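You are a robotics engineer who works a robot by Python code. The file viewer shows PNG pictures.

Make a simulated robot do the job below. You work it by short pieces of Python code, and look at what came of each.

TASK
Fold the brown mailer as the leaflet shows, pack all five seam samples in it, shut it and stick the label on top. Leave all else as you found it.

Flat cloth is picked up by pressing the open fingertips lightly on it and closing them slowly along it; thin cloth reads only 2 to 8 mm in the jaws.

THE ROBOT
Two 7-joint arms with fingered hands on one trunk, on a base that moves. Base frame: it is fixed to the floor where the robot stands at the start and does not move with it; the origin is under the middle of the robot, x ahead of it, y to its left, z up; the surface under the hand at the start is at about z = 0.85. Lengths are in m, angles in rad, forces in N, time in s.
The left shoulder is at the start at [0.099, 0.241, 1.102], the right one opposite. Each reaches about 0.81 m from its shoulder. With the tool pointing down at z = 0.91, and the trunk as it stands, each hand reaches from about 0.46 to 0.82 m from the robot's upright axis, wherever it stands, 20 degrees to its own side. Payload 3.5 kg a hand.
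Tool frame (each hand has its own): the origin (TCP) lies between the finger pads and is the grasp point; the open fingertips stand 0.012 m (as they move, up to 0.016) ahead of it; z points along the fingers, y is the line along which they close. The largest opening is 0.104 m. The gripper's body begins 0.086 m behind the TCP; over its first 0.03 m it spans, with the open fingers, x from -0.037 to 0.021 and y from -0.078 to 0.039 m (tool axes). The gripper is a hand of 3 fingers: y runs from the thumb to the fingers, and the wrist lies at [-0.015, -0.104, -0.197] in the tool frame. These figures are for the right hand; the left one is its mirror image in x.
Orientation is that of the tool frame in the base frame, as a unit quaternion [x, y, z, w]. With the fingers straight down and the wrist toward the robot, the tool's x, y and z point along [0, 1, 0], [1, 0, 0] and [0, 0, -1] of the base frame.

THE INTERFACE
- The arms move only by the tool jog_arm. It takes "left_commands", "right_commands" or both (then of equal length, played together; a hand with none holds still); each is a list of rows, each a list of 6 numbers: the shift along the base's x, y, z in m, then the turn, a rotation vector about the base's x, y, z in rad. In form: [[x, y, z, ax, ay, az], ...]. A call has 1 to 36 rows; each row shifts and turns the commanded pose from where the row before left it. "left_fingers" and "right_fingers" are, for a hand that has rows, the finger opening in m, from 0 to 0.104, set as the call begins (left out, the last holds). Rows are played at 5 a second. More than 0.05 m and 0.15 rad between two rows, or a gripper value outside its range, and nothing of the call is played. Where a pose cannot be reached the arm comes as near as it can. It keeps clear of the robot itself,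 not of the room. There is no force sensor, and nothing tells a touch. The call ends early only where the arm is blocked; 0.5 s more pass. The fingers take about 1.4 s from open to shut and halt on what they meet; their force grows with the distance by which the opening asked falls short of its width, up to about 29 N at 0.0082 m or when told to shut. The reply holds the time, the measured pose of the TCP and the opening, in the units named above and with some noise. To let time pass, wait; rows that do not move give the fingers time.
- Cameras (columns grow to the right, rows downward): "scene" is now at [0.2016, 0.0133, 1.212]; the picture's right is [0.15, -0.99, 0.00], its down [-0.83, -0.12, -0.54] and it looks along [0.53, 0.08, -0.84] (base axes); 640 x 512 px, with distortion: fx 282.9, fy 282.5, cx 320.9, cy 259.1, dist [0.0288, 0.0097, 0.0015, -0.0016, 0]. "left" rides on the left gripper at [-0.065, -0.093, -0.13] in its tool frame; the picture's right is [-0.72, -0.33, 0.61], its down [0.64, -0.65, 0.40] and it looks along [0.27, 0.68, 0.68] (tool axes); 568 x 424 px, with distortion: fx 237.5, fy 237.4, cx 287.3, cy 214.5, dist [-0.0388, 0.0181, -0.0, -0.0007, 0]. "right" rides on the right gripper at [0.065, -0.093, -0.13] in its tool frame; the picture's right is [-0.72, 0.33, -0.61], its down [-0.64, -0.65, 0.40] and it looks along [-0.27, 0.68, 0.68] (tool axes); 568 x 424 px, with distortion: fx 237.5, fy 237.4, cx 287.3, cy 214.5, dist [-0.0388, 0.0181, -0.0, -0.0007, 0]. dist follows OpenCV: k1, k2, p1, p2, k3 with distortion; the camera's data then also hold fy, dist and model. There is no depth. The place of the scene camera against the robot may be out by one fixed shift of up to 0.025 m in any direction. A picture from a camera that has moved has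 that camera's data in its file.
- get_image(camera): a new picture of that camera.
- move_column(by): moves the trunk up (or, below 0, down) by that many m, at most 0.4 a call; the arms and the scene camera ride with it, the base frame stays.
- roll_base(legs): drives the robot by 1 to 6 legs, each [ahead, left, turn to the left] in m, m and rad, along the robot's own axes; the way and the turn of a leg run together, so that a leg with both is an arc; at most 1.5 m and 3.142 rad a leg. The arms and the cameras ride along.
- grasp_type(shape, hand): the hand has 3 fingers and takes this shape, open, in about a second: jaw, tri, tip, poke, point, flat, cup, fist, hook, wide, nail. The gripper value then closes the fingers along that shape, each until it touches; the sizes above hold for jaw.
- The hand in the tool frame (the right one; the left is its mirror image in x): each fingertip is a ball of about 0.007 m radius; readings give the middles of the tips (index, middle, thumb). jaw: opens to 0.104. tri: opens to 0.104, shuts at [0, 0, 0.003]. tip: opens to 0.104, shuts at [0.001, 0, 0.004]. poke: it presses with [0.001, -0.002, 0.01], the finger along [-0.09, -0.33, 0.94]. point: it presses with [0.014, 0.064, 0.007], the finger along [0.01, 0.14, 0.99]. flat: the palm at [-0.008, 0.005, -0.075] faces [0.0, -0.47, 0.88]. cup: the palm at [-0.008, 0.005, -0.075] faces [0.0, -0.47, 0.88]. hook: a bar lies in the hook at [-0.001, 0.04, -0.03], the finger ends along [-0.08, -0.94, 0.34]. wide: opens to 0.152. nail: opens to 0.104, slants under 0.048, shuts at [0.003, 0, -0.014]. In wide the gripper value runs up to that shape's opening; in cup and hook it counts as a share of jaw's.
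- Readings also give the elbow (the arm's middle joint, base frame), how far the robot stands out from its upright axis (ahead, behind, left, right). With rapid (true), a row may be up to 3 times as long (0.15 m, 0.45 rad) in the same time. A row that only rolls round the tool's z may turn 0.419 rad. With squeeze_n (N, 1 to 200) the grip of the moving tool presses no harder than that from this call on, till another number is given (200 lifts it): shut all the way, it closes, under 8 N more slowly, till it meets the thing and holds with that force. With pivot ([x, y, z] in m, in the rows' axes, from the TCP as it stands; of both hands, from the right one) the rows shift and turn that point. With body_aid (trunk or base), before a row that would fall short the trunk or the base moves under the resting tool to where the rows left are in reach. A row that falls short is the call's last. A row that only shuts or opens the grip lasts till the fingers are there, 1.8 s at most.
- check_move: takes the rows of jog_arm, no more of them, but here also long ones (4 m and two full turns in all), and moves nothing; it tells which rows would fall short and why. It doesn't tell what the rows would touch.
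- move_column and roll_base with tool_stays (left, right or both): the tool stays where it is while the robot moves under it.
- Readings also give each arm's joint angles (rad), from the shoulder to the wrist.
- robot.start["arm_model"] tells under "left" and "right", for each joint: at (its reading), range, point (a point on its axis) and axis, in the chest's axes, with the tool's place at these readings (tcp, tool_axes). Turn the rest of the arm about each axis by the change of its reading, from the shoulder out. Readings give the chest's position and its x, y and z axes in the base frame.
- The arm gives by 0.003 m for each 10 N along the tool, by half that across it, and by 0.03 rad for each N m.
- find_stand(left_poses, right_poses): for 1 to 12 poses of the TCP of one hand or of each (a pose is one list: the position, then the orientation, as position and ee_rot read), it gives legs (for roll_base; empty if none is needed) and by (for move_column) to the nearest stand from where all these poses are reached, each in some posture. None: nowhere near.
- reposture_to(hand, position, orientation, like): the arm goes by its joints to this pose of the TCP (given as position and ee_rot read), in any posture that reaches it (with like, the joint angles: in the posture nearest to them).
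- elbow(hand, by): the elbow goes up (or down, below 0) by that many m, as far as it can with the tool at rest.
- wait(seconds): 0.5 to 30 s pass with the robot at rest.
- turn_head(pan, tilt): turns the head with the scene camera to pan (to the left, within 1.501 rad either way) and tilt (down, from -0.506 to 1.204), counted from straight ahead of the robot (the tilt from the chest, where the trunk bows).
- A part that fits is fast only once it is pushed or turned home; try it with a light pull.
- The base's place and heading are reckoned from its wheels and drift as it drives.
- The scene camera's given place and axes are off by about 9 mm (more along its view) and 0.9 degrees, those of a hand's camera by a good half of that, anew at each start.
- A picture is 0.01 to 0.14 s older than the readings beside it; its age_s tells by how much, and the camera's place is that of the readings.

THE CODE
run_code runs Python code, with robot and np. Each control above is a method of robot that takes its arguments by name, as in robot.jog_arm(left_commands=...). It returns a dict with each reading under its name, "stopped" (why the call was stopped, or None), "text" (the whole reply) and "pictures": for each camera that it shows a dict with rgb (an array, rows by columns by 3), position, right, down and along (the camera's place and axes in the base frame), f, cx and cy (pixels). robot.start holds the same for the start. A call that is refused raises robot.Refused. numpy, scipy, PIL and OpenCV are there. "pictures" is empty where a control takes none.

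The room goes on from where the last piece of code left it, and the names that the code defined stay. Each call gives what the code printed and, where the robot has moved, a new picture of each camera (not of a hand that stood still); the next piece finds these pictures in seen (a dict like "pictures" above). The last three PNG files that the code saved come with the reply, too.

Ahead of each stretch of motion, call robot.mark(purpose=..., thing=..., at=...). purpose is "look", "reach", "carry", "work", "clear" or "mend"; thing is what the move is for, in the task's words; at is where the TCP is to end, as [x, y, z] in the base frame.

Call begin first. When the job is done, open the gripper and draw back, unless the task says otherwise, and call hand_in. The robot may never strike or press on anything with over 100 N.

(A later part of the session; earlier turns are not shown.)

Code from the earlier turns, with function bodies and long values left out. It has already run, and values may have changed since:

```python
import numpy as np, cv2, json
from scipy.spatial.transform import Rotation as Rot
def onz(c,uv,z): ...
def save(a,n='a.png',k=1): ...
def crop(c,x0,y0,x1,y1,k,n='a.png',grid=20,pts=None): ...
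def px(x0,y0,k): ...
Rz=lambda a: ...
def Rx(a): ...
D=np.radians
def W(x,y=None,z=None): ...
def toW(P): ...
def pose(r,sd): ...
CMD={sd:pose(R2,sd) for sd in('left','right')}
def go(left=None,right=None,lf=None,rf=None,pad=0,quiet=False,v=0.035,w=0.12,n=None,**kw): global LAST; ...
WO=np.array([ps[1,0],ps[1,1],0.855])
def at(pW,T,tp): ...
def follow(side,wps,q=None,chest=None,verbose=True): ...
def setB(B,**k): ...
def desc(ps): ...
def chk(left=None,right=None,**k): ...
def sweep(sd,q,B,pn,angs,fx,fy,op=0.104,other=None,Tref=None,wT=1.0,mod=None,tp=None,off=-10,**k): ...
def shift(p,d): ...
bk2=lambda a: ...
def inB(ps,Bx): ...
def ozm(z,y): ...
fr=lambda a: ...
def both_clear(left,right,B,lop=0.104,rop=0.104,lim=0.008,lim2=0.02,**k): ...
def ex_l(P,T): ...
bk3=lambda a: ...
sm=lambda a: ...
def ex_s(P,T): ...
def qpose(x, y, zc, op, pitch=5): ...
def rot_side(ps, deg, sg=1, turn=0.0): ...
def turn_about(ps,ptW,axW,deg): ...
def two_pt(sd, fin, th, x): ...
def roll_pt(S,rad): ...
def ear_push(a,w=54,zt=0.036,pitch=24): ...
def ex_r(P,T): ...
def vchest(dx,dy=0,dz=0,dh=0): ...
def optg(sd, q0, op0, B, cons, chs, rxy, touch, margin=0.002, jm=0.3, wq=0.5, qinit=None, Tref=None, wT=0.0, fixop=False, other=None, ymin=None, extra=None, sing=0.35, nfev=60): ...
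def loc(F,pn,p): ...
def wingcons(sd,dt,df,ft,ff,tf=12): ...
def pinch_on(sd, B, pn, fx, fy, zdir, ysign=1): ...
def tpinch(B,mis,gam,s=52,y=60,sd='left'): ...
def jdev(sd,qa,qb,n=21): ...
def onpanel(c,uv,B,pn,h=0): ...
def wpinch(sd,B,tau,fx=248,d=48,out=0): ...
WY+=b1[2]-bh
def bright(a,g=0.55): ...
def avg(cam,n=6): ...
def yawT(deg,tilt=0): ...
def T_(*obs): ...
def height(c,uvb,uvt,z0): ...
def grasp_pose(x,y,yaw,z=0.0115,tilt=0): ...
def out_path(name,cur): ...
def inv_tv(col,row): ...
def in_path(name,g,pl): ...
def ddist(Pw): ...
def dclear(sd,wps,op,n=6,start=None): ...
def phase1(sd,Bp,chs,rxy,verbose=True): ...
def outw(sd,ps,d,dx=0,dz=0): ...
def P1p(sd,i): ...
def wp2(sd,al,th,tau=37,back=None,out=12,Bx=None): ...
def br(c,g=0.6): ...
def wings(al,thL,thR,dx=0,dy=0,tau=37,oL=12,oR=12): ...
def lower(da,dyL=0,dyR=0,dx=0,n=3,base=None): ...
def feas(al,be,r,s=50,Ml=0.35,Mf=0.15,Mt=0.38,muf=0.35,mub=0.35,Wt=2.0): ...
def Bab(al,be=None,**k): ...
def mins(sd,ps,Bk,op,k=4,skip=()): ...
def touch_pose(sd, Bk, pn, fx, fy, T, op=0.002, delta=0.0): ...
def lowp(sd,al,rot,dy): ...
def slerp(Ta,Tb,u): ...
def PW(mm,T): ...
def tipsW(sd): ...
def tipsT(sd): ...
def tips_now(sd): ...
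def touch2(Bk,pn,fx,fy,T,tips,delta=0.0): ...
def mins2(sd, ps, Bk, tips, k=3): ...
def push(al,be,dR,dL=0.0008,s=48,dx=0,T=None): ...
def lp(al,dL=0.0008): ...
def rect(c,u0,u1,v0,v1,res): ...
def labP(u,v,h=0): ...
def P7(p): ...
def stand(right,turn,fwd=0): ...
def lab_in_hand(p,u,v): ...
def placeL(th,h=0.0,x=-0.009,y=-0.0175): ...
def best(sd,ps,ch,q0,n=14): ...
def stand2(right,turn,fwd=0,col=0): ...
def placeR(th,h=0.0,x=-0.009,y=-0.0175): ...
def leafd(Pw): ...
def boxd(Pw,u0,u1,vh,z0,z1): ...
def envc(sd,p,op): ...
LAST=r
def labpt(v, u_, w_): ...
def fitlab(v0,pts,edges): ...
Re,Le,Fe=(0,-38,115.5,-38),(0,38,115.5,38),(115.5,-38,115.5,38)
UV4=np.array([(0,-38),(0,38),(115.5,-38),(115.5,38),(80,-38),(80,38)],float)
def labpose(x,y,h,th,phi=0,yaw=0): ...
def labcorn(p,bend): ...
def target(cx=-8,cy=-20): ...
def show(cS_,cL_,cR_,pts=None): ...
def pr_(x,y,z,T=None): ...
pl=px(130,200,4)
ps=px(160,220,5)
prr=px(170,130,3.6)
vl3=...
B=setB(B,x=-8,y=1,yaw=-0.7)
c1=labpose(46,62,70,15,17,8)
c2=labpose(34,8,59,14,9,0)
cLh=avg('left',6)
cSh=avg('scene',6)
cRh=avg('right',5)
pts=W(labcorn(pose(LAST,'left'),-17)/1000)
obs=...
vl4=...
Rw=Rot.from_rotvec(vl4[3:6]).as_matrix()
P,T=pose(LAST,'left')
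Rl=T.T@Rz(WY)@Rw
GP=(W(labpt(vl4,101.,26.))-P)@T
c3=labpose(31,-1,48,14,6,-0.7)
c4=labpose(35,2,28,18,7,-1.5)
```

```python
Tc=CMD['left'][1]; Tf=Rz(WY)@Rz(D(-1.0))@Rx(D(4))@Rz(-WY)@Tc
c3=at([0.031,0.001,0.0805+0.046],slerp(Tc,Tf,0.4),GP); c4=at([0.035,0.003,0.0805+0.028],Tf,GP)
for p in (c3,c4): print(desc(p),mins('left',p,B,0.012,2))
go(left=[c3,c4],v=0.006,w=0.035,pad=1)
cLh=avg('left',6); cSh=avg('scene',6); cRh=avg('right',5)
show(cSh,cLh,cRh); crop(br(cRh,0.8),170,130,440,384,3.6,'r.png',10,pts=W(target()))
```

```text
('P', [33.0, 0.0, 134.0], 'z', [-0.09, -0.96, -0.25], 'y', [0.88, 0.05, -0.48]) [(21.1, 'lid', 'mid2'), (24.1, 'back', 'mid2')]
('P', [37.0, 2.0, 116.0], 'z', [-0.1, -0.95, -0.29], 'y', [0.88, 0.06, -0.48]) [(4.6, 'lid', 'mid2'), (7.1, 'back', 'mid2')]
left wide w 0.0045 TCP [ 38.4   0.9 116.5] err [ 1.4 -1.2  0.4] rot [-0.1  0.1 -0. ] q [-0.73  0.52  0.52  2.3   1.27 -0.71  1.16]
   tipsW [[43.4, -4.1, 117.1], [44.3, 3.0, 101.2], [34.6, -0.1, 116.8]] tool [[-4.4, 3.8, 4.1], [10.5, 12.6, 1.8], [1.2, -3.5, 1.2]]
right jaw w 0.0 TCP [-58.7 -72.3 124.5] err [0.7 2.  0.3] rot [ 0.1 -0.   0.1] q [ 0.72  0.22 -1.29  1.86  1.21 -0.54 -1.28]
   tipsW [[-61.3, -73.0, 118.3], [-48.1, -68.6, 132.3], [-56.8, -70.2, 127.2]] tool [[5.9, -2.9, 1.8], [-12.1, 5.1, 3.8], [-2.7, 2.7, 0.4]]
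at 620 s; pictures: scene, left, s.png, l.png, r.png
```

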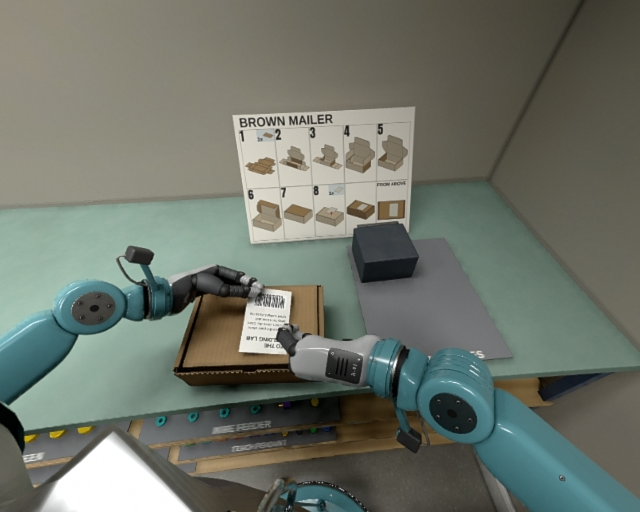

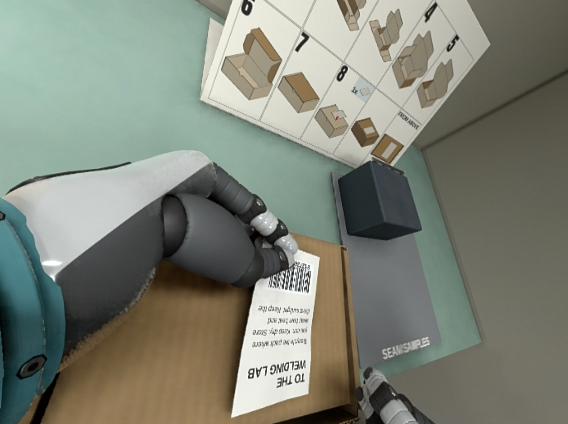

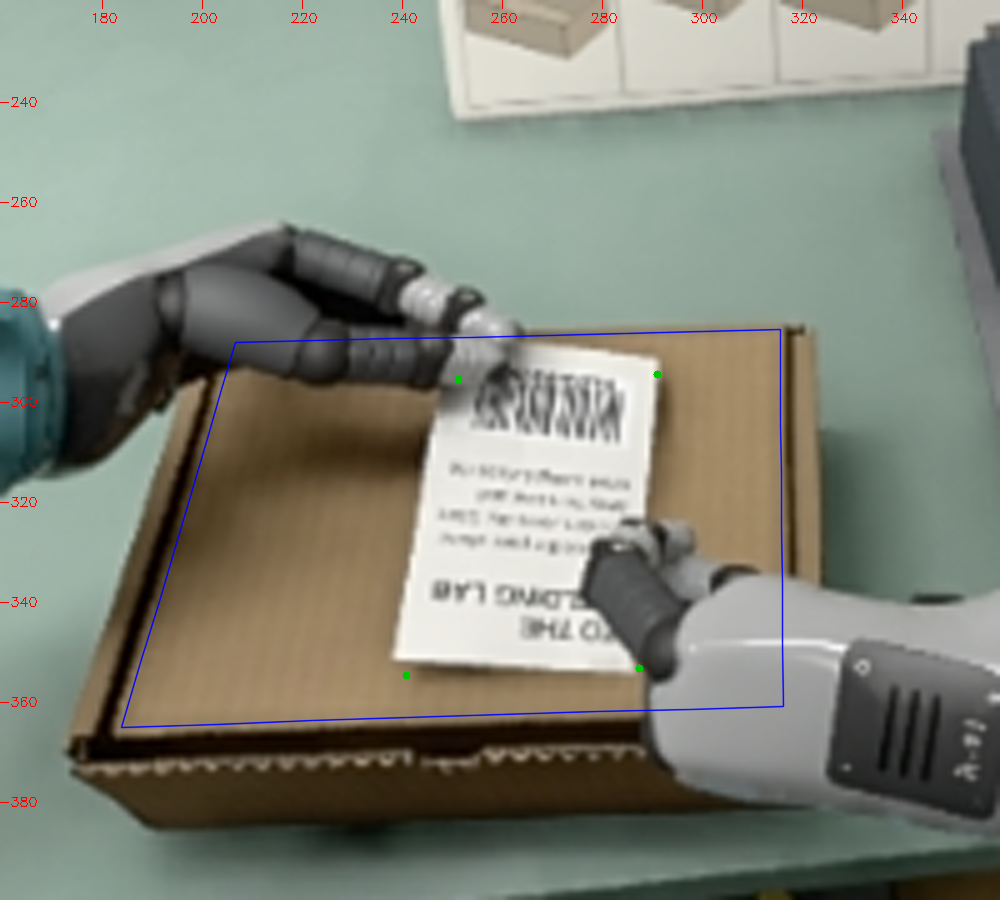

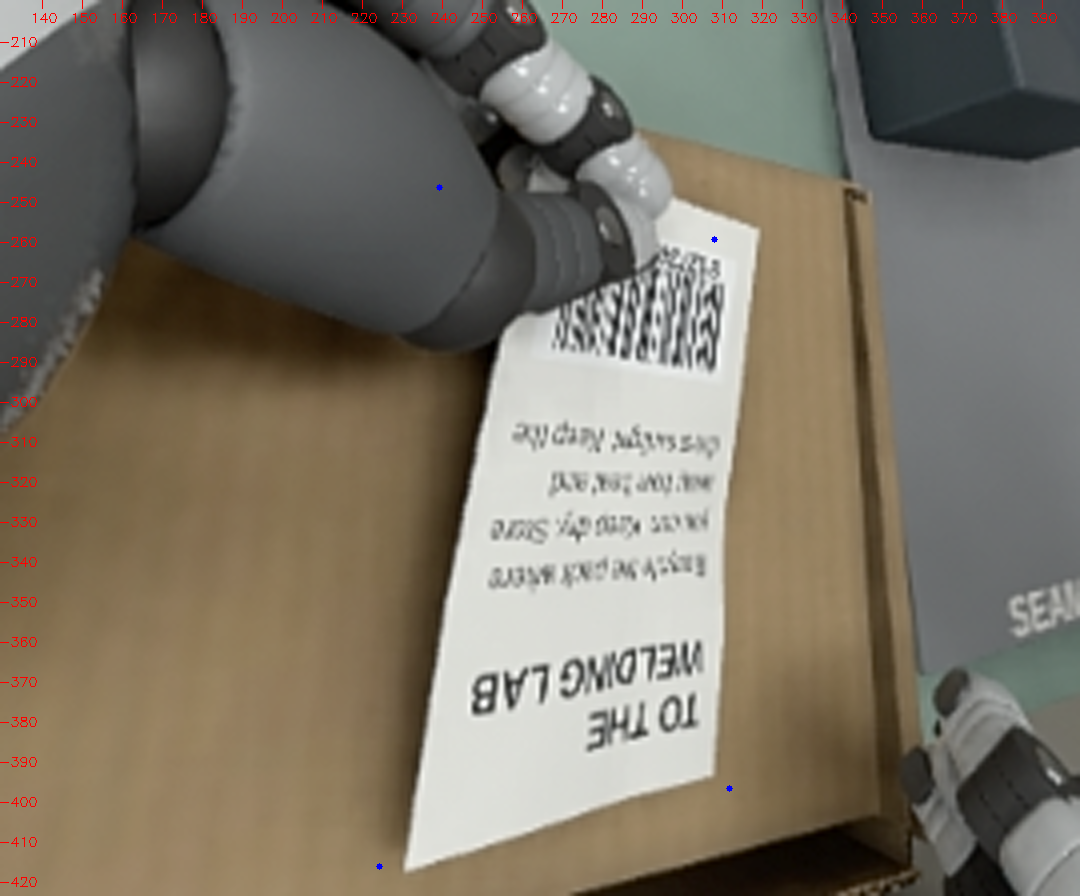

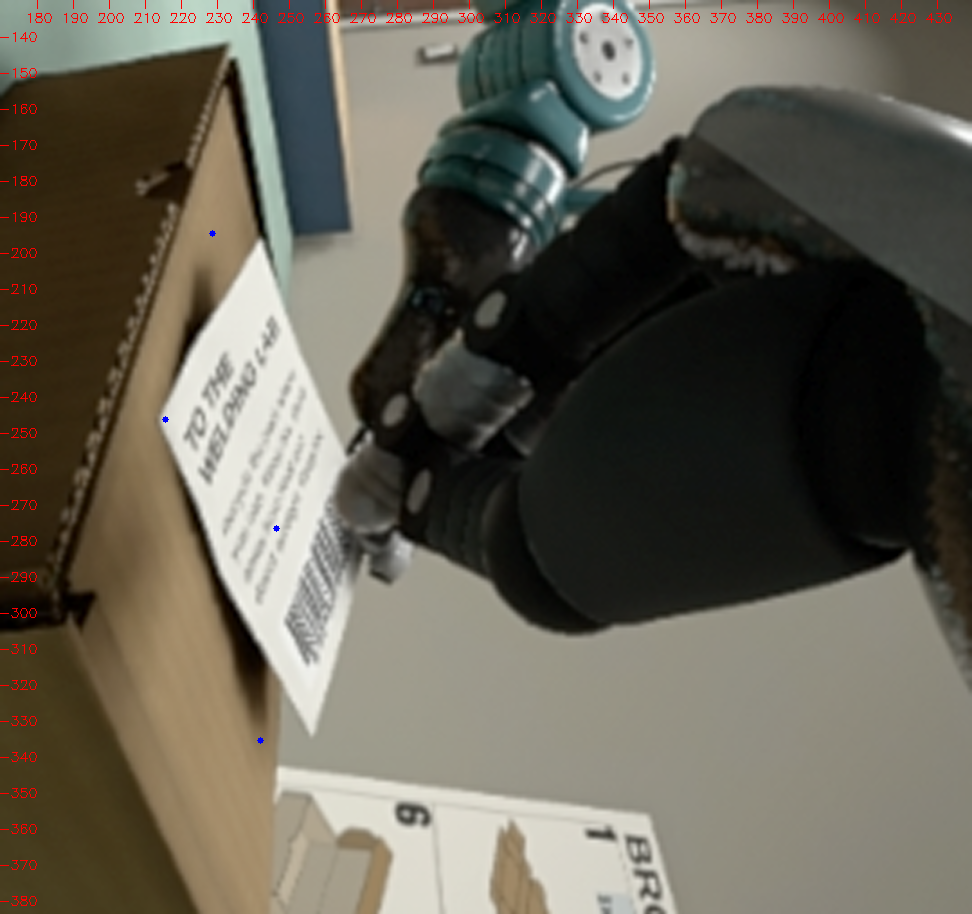

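```python
wpr=[pr_(-50,-40,110),pr_(-46,-24,100),pr_(-45,-22,91),pr_(-45,-22,80.3)]
robot.mark(purpose='work',thing='label: press its near end onto the lid',at=wpr[-1][0].tolist())
go(right=wpr[:2],v=0.018,quiet=True); print(((pose(LAST,'right')[0]-CMD['right'][0])@Rz(WY)*1000).round(1))
go(left=[CMD['left'],shift(CMD['left'],[-0.003,0,0])],right=wpr[2:],v=0.005,pad=5)
cLh=avg('left',6); cSh=avg('scene',6); cRh=avg('right',5)
show(cSh,cLh,cRh); crop(br(cRh,0.8),170,170,440,424,3.6,'r.png',10,pts=W(target()))
```

```text
[-0.2  1.9 -0.6]
left wide w 0.0045 TCP [ 35.1   1.4 116.4] err [ 1.2 -0.7  0.3] rot [-0.1  0.1 -0. ] q [-0.74  0.51  0.52  2.3   1.27 -0.71  1.15]
   tipsW [[40.1, -3.6, 117.0], [41.0, 3.5, 101.1], [31.4, 0.4, 116.7]] tool [[-4.4, 3.8, 4.1], [10.5, 12.6, 1.8], [1.2, -3.5, 1.2]]
right jaw w 0.0 TCP [-42.4 -20.2  90.4] err [-0.   1.   3.9] rot [ 0.5 -0.4 -0.2] q [ 0.68  0.06 -1.37  1.66  1.18 -0.45 -1.35]
   tipsW [[-45.0, -20.9, 84.1], [-31.8, -16.6, 98.3], [-40.5, -18.2, 93.1]] tool [[5.9, -2.9, 1.8], [-12.1, 5.1, 3.8], [-2.7, 2.7, 0.4]]
at 623 s; pictures: scene, right, left, s.png, l.png, r.png
```

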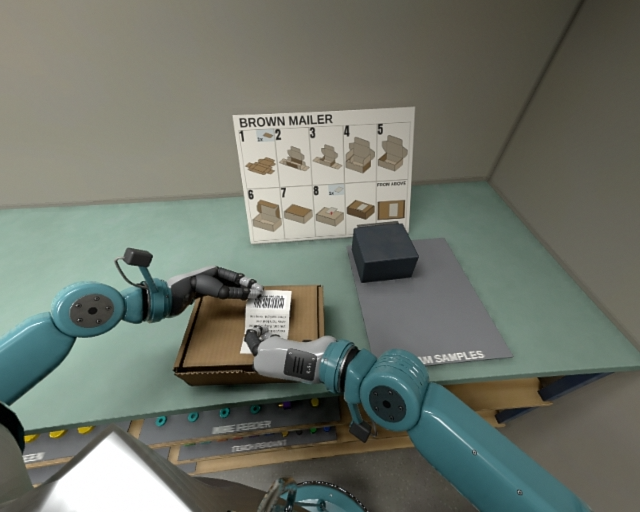

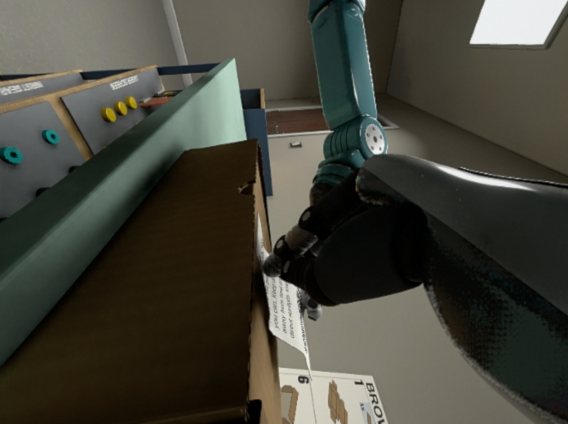

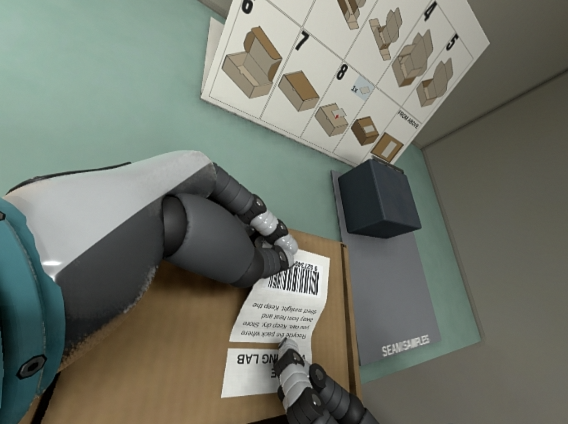

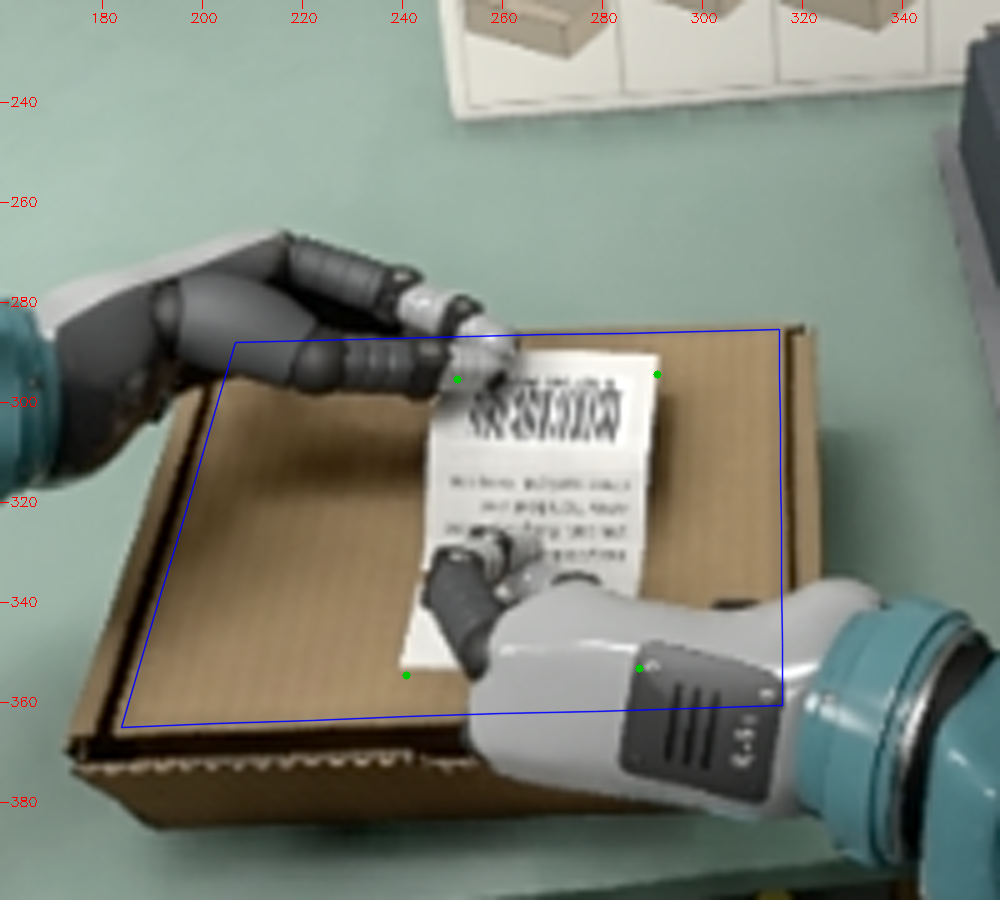

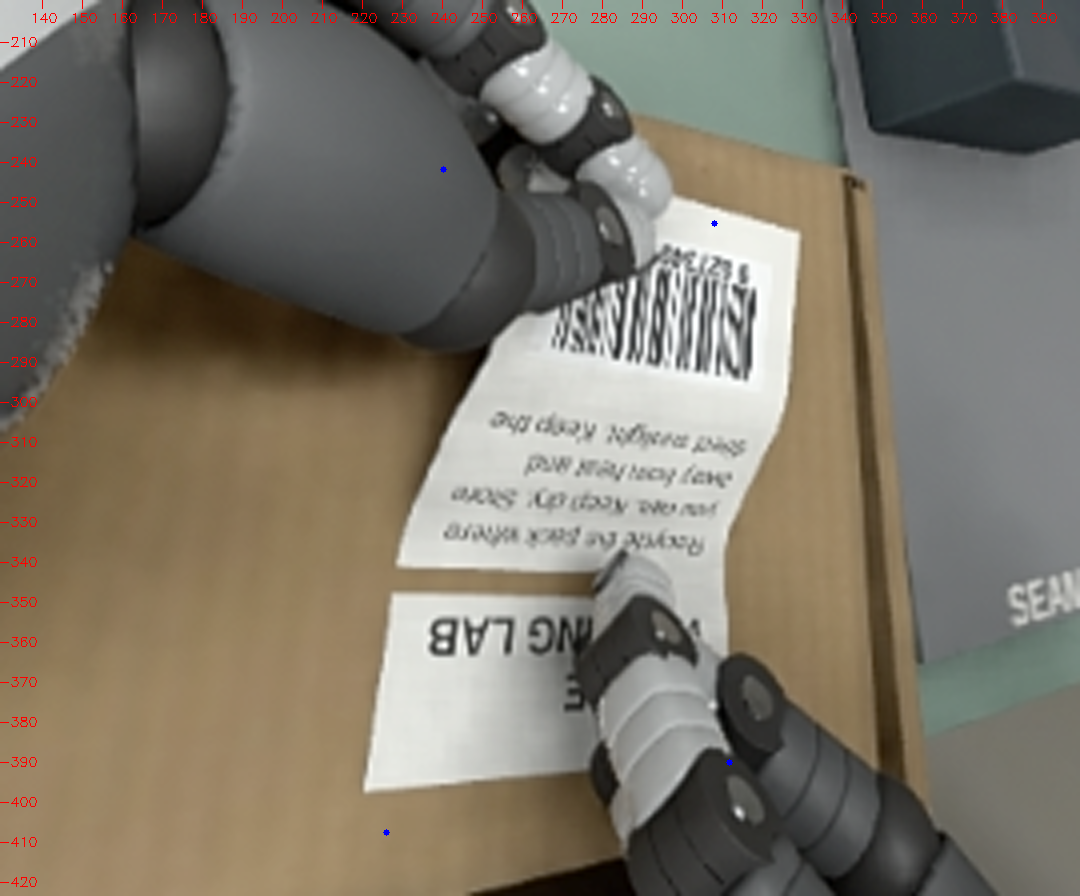

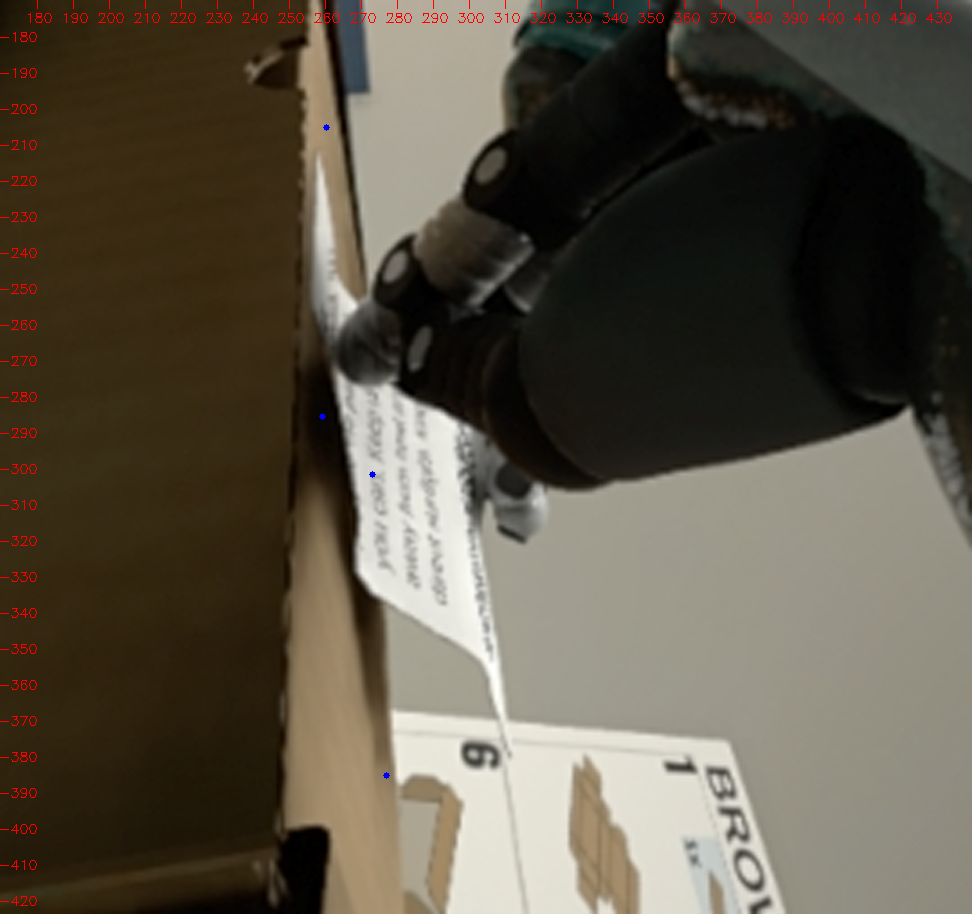

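```python
p0=CMD['left']
robot.mark(purpose='clear',thing='label',at=shift(p0,[0.03,0.01,0.005])[0].tolist())
go(left=[shift(p0,[0.001,0,0.001]),shift(p0,[0.008,0.002,0.001])],lf=0.018,v=0.003,pad=1)
cLi=avg('left',6); cSi=avg('scene',6); cRi=avg('right',5)
show(cSi,cLi,cRi); crop(br(cRi,0.8),170,170,440,424,3.6,'r.png',10,pts=W(target()))
```

```text
left wide w 0.0183 TCP [ 41.1   4.  117.7] err [-0.8 -0.   0.6] rot [-0.1  0.1 -0. ] q [-0.72  0.53  0.52  2.28  1.29 -0.71  1.15]
   tipsW [[56.8, -1.0, 113.7], [51.0, 4.7, 98.9], [25.7, -0.9, 124.9]] tool [[-5.6, 15.4, 4.4], [11.1, 17.7, 3.8], [-0.2, -17.2, 4.1]]
right jaw w 0.0 TCP [-41.1 -20.1  90.4] err [1.3 1.1 3.9] rot [ 0.5 -0.4 -0. ] q [ 0.68  0.06 -1.37  1.66  1.18 -0.45 -1.35]
   tipsW [[-43.7, -20.8, 84.1], [-30.5, -16.5, 98.3], [-39.3, -18.0, 93.1]] tool [[5.9, -2.9, 1.8], [-12.1, 5.1, 3.8], [-2.7, 2.7, 0.4]]
at 624 s; pictures: scene, left, s.png, l.png, r.png
```

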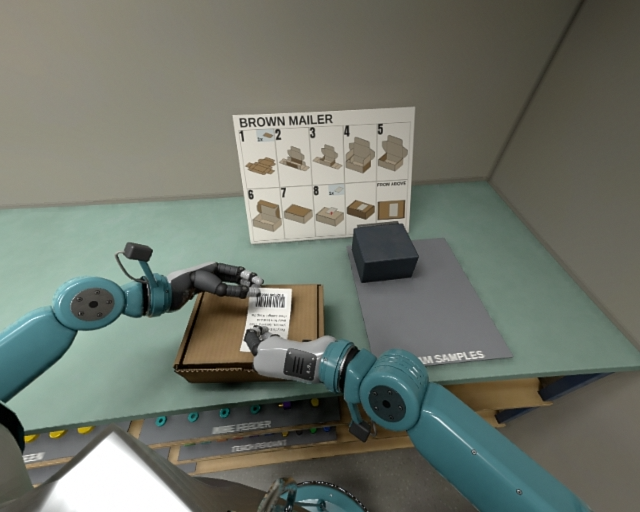

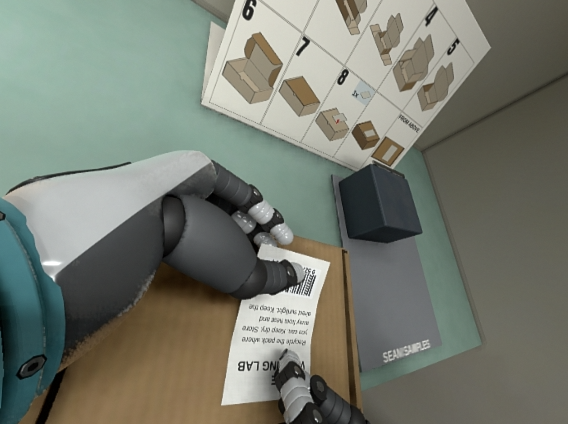

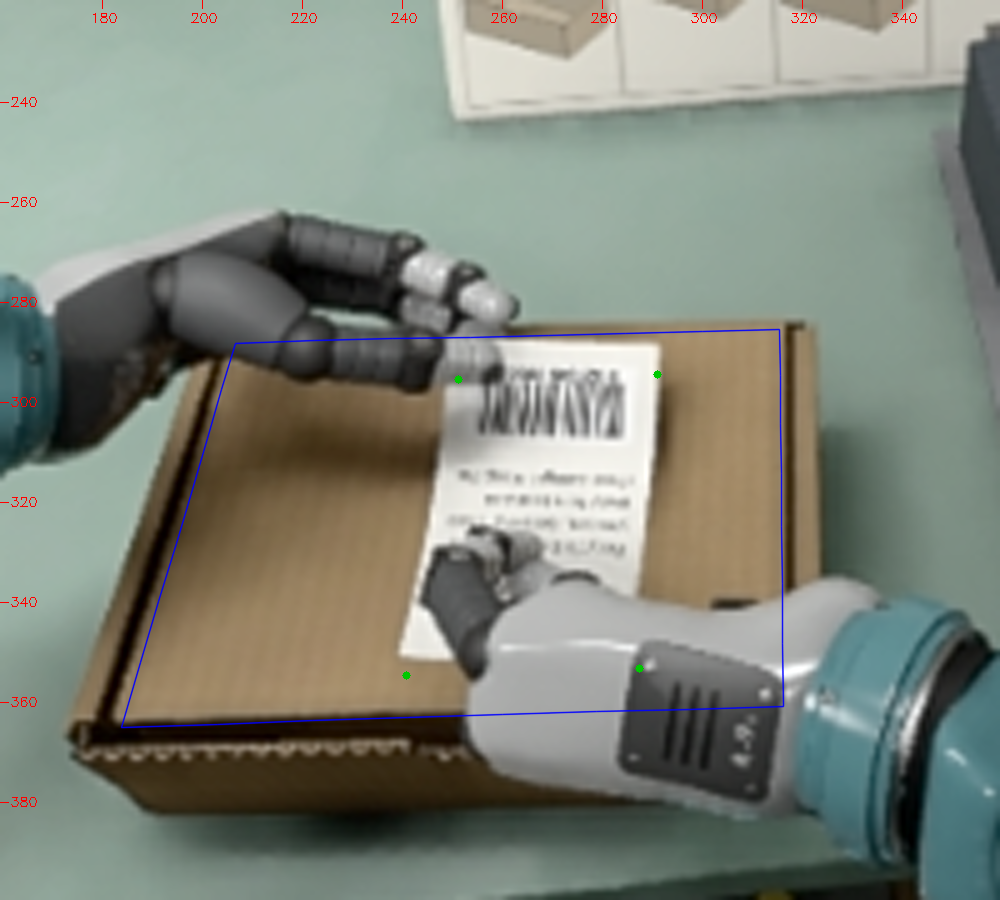

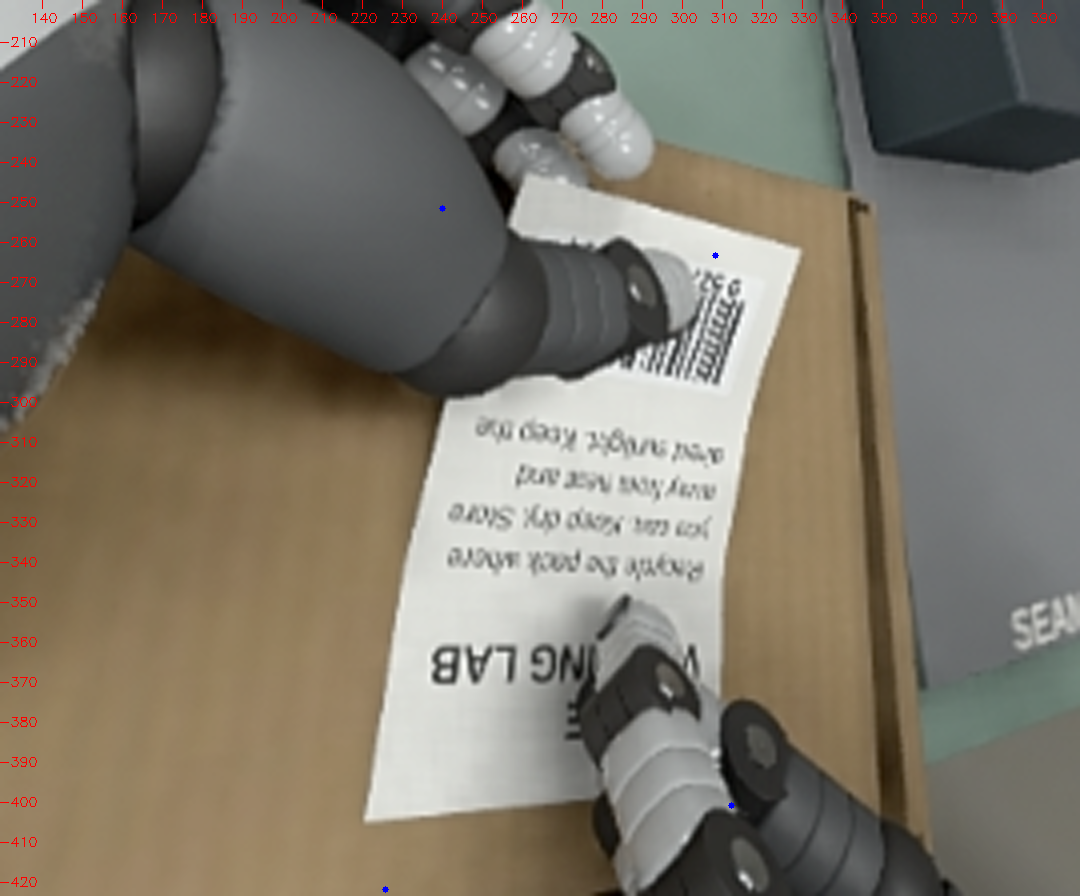

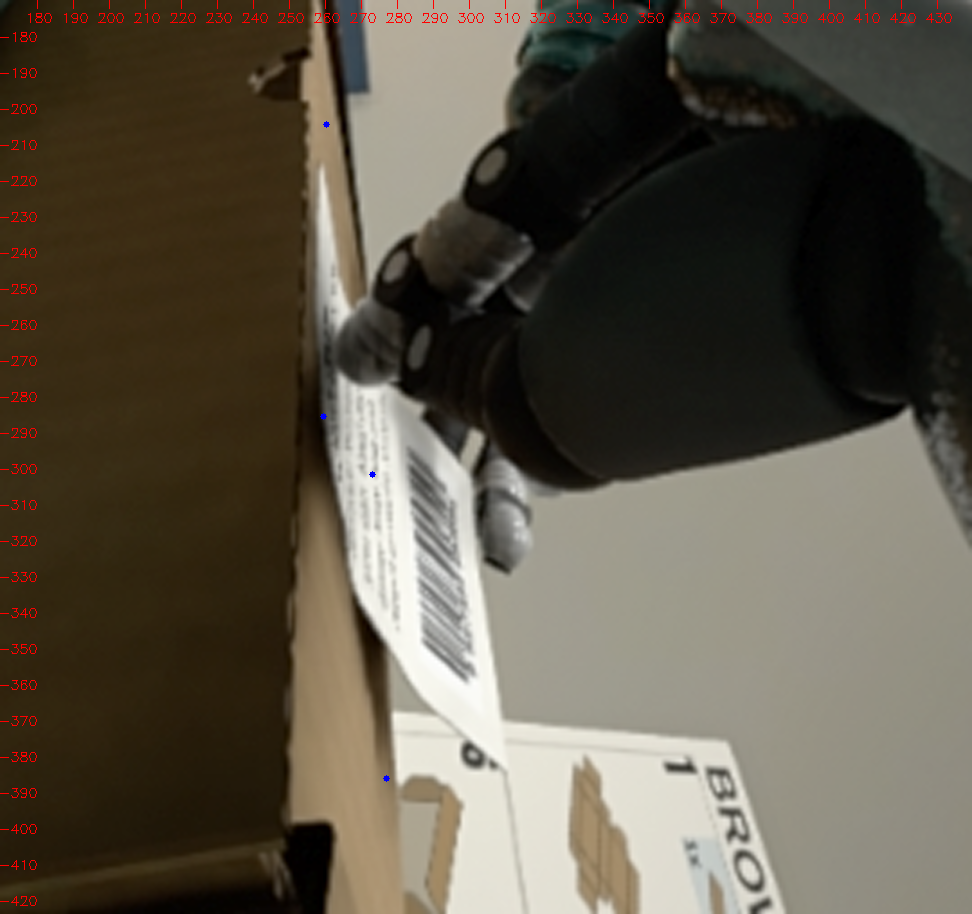

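```python
prr=px(170,170,3.6)
obs={'nearL':((cSi,ps(399,657)),(cLi,pl(364,823)),(cRi,prr(321,167))),'farR':((cSi,ps(661,345)),(cLi,pl(802,250)),(cRi,prr(505,772))),'farL':((cSi,ps(448,338)),(cLi,pl(527,174)))}
Q={}
for n,o in obs.items(): Q[n],e=T_(*o); print(n,Q[n],e)
print(tips_now('left')*1000)
P,T=pose(LAST,'left'); tw=P+tipsT('left')@T.T
a1=crop(br(cLi,0.8),235,215,315,285,7,None,10,pts=tw); a2=crop(br(cSi,0.8),225,265,305,335,7,None,10,pts=tw)
save(np.hstack([a1,a2]),'l.png')
```

```text
nearL [-55.8  22.   76.7] [[0.9, -1.1], [0.4, -1.2], [-0.7, -3.4]]
farR [ 45.8 -62.2 104.8] [[-0.1, -0.3], [-1.2, 0.8], [0.9, 1.2]]
farL [ 49.8  14.8 109.2] [[0.2, -0.6], [-0.9, 1.3]]
[[ 56.8079  -0.9864 113.7048]
 [ 50.9931   4.6997  98.9266]
 [ 25.7229  -0.9282 124.9175]]
at 624 s; pictures: l.png
```

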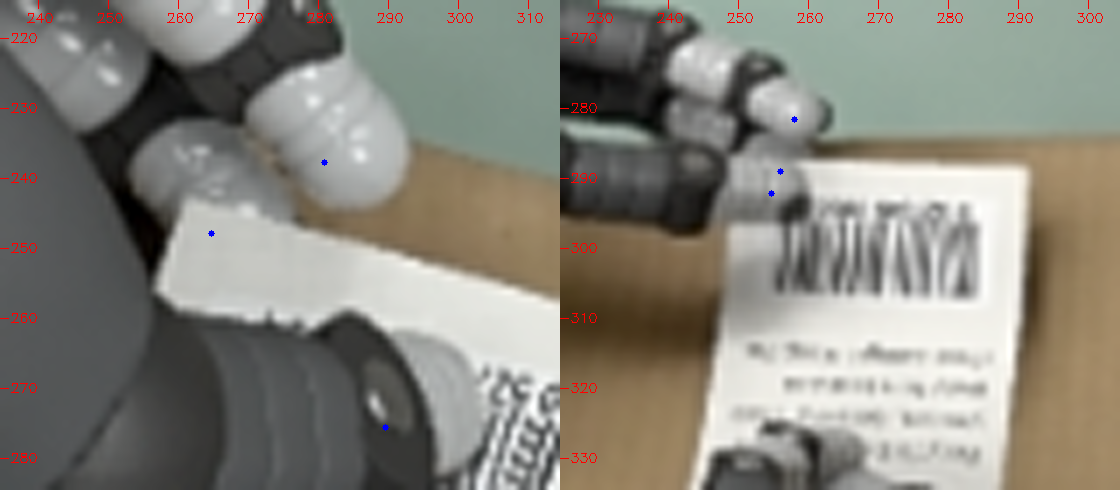

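```python
p0=CMD['left']
go(left=[shift(p0,[0.012,0.003,0.001])],v=0.003,pad=1)
cLi=avg('left',6); cSi=avg('scene',6); cRi=avg('right',5)
show(cSi,cLi,cRi); crop(br(cRi,0.8),170,170,440,424,3.6,'r.png',10,pts=W(target()))
```

```text
left wide w 0.0178 TCP [ 53.7   8.8 118.6] err [-0.3  1.7  0.5] rot [-0.1  0.1 -0. ] q [-0.7   0.56  0.53  2.25  1.31 -0.72  1.15]
   tipsW [[69.4, 3.8, 114.6], [62.8, 9.0, 100.6], [38.3, 3.8, 125.8]] tool [[-5.6, 15.4, 4.4], [10.7, 16.6, 4.1], [-0.2, -17.2, 4.1]]
right jaw w 0.0 TCP [-41.1 -20.1  90.3] err [1.3 1.1 3.8] rot [ 0.5 -0.4 -0. ] q [ 0.68  0.06 -1.37  1.66  1.18 -0.45 -1.35]
   tipsW [[-43.7, -20.8, 84.0], [-30.5, -16.5, 98.2], [-39.3, -18.0, 93.0]] tool [[5.9, -2.9, 1.8], [-12.1, 5.1, 3.8], [-2.7, 2.7, 0.4]]
at 626 s; pictures: scene, left, s.png, l.png, r.png
```

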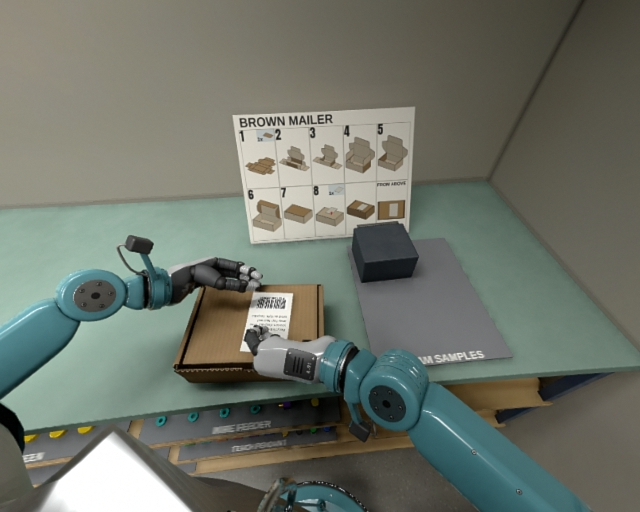

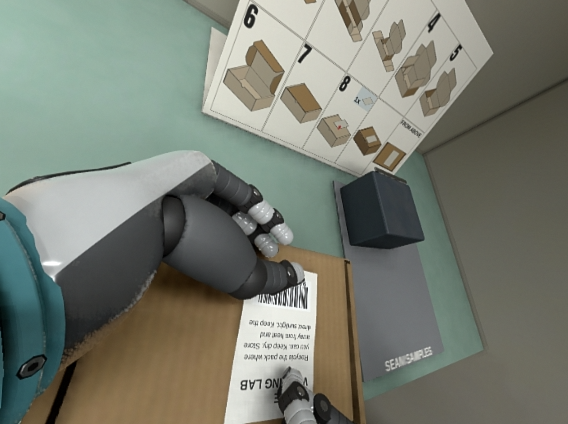

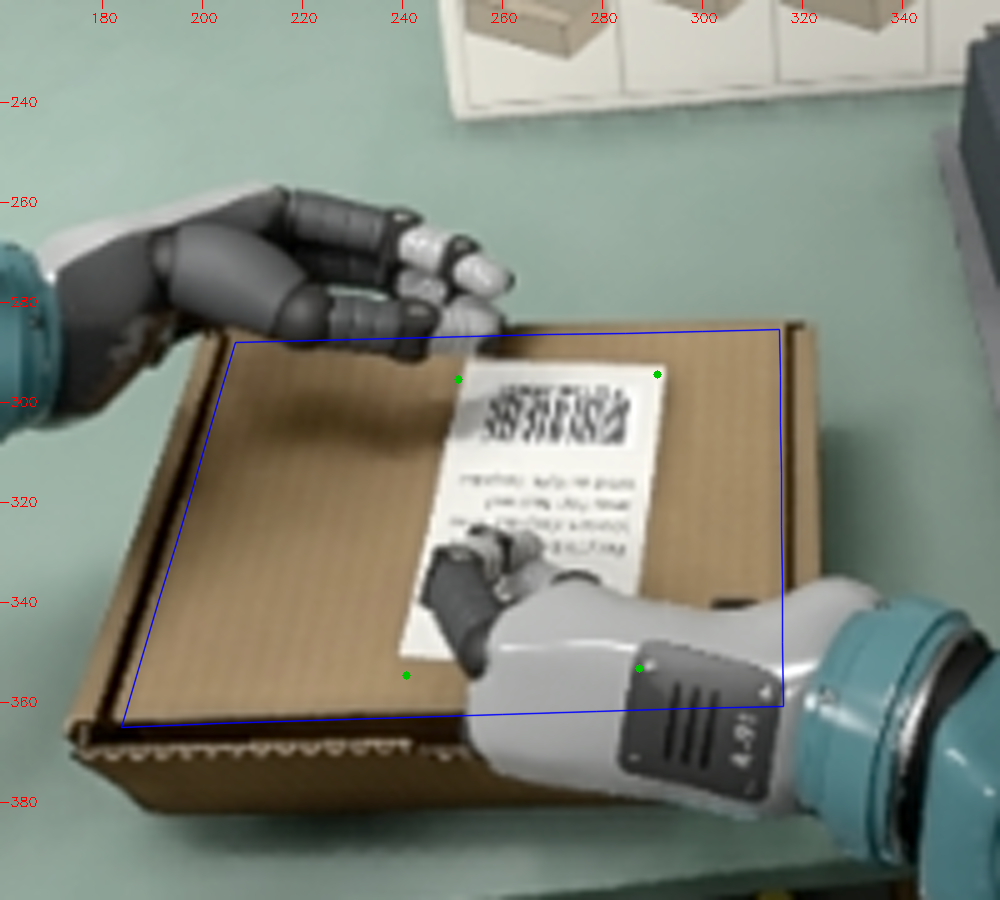

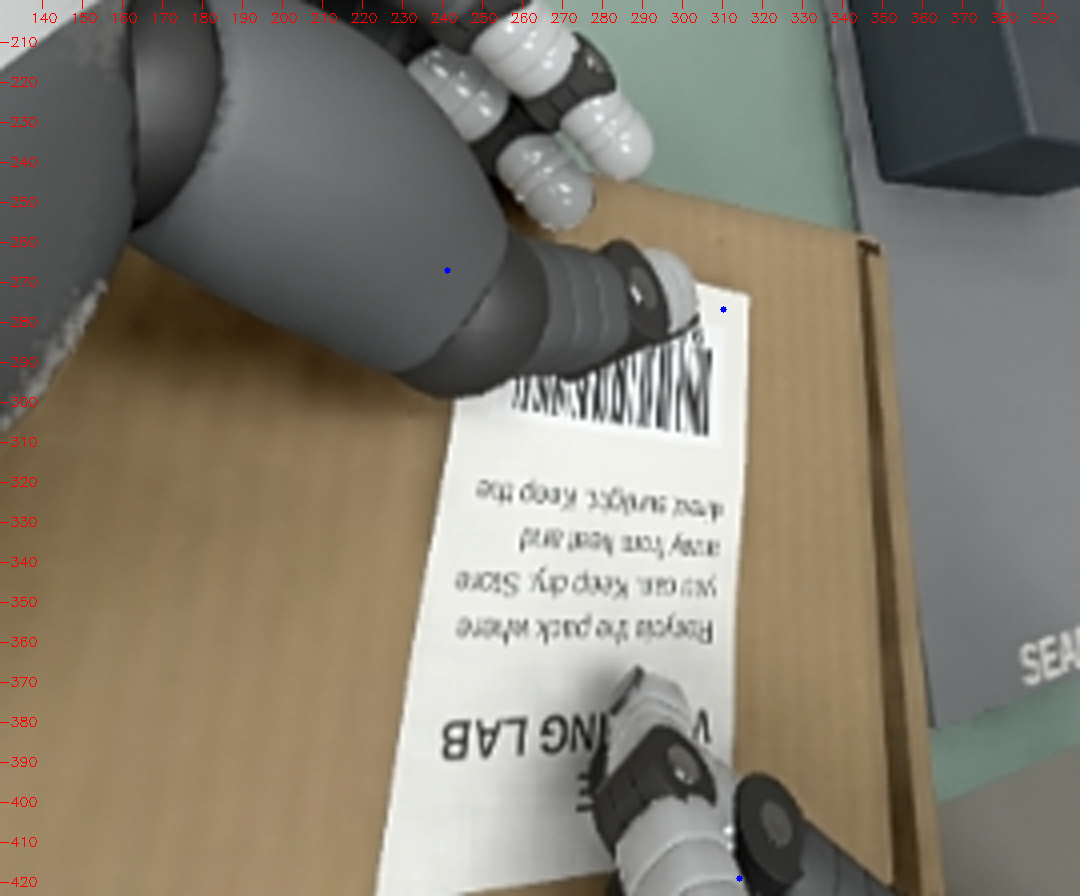

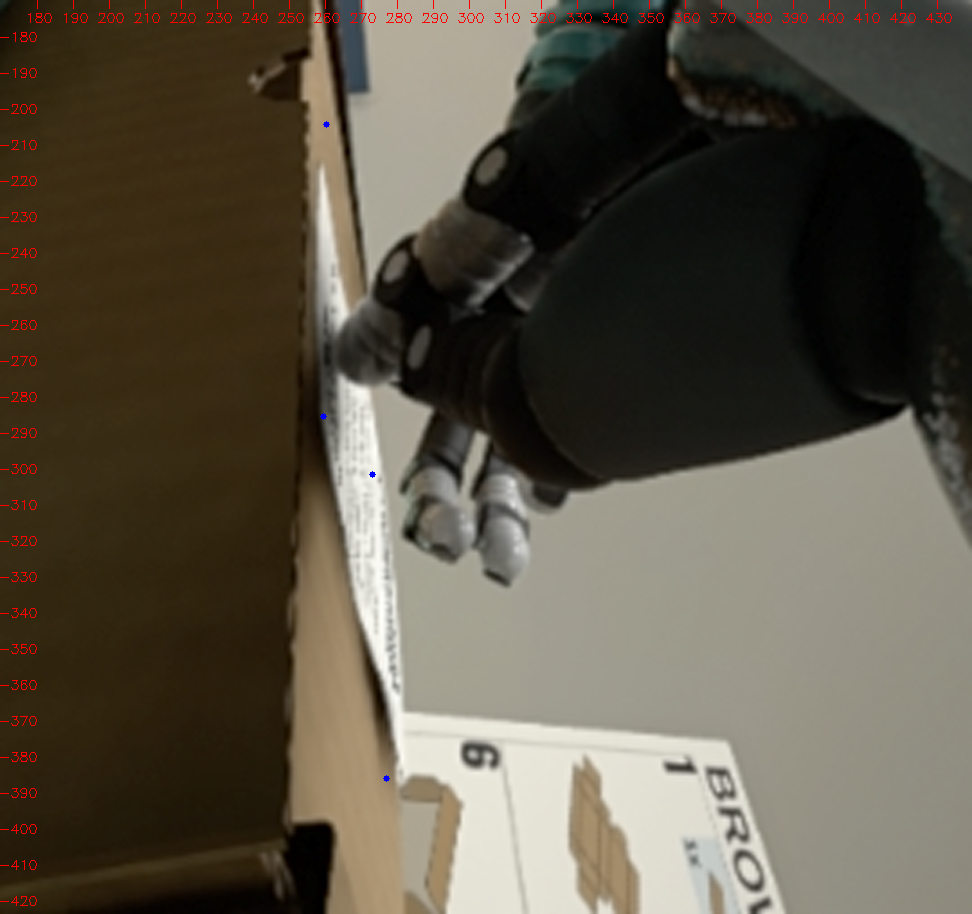

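```python
B=setB(B,x=-5,y=0.5,yaw=-1.7)
p0=CMD['left']; wl=[shift(p0,[0.006,0.02,0.015]),shift(p0,[0.012,0.07,0.04]),shift(p0,[0.015,0.10,0.055])]
wpr=[pr_(-43,-21.5,92),pr_(-22,-21.5,96),pr_(-1,-22,92)]
follow('left',wl)
r=chk(left=wl,right=wpr); assert 'every row' in r['text']
robot.mark(purpose='work',thing='label: press it down along its length',at=pr_(-1,-22,81.4)[0].tolist())
go(left=wl,right=wpr,lf=0.06,v=0.018,quiet=True)
cA=avg('right',4)
go(right=[pr_(-1,-22,81.4)],v=0.005,pad=4)
cB=avg('right',4)
go(right=[pr_(1,-22,93),pr_(19,-23,97),pr_(37,-24,93)],v=0.015,quiet=True)
go(right=[pr_(37,-24,82.3)],v=0.005,pad=4)
cLi=avg('left',6); cSi=avg('scene',6); cRi=avg('right',5)
show(cSi,cLi,cRi); save(np.hstack([crop(br(c_,0.8),215,150,330,424,3.4,None,10) for c_ in (cA,cB,cRi)]),'r.png')
```

```text
[-0.74  0.58  0.63  2.24  1.42 -0.75  1.11] 0.0 elbow [-0.27  0.34  0.23] wrist [-0.02  0.21  0.23]
[-0.82  0.58  0.83  2.19  1.65 -0.85  0.96] 0.0002 elbow [-0.28  0.35  0.25] wrist [-0.01  0.26  0.25]
[-0.84  0.58  0.95  2.14  1.76 -0.93  0.89] 0.0001 elbow [-0.28  0.36  0.25] wrist [-0.01  0.29  0.27]
every row is in reach
left wide w 0.0605 TCP [ 68.  106.7 173.6] err [-0.9 -0.4  0.5] rot [-0.1 -0.1 -0.1] q [-0.84  0.57  0.95  2.15  1.76 -0.93  0.89]
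   tipsW [[102.6, 102.7, 159.1], [94.8, 108.5, 145.9], [34.6, 101.8, 191.1]] tool [[-5.4, 37.0, 4.7], [11.0, 36.7, 3.7], [-0.3, -37.9, 2.8]]
right jaw w 0.0 TCP [  3.2 -21.9  92.4] err [ 1.6 -0.7  4.8] rot [ 0.3 -0.4  0.1] q [ 0.8  -0.03 -1.39  1.46  1.44 -0.41 -1.54]
   tipsW [[0.2, -23.6, 86.0], [13.8, -18.3, 100.3], [5.0, -19.9, 95.1]] tool [[6.1, -3.7, 1.2], [-12.1, 5.1, 3.8], [-2.7, 2.7, 0.4]]
left wide w 0.0605 TCP [ 68.  106.6 173.6] err [-1.  -0.4  0.5] rot [-0.2 -0.  -0. ] q [-0.84  0.57  0.95  2.15  1.76 -0.93  0.89]
   tipsW [[102.5, 102.6, 159.1], [94.6, 108.4, 145.9], [34.6, 101.8, 191.1]] tool [[-5.4, 37.0, 4.7], [11.0, 36.7, 3.7], [-0.3, -37.9, 2.8]]
right jaw w 0.0 TCP [ 39.5 -22.5  93.9] err [-0.1  0.8  5.4] rot [ 0.4 -0.3 -0. ] q [ 0.93 -0.11 -1.47  1.26  1.83 -0.36 -1.81]
   tipsW [[36.4, -24.1, 87.5], [50.0, -18.8, 101.8], [41.3, -20.4, 96.6]] tool [[6.1, -3.7, 1.2], [-12.1, 5.1, 3.8], [-2.7, 2.7, 0.4]]
at 633 s; pictures: scene, right, left, s.png, l.png, r.png
```

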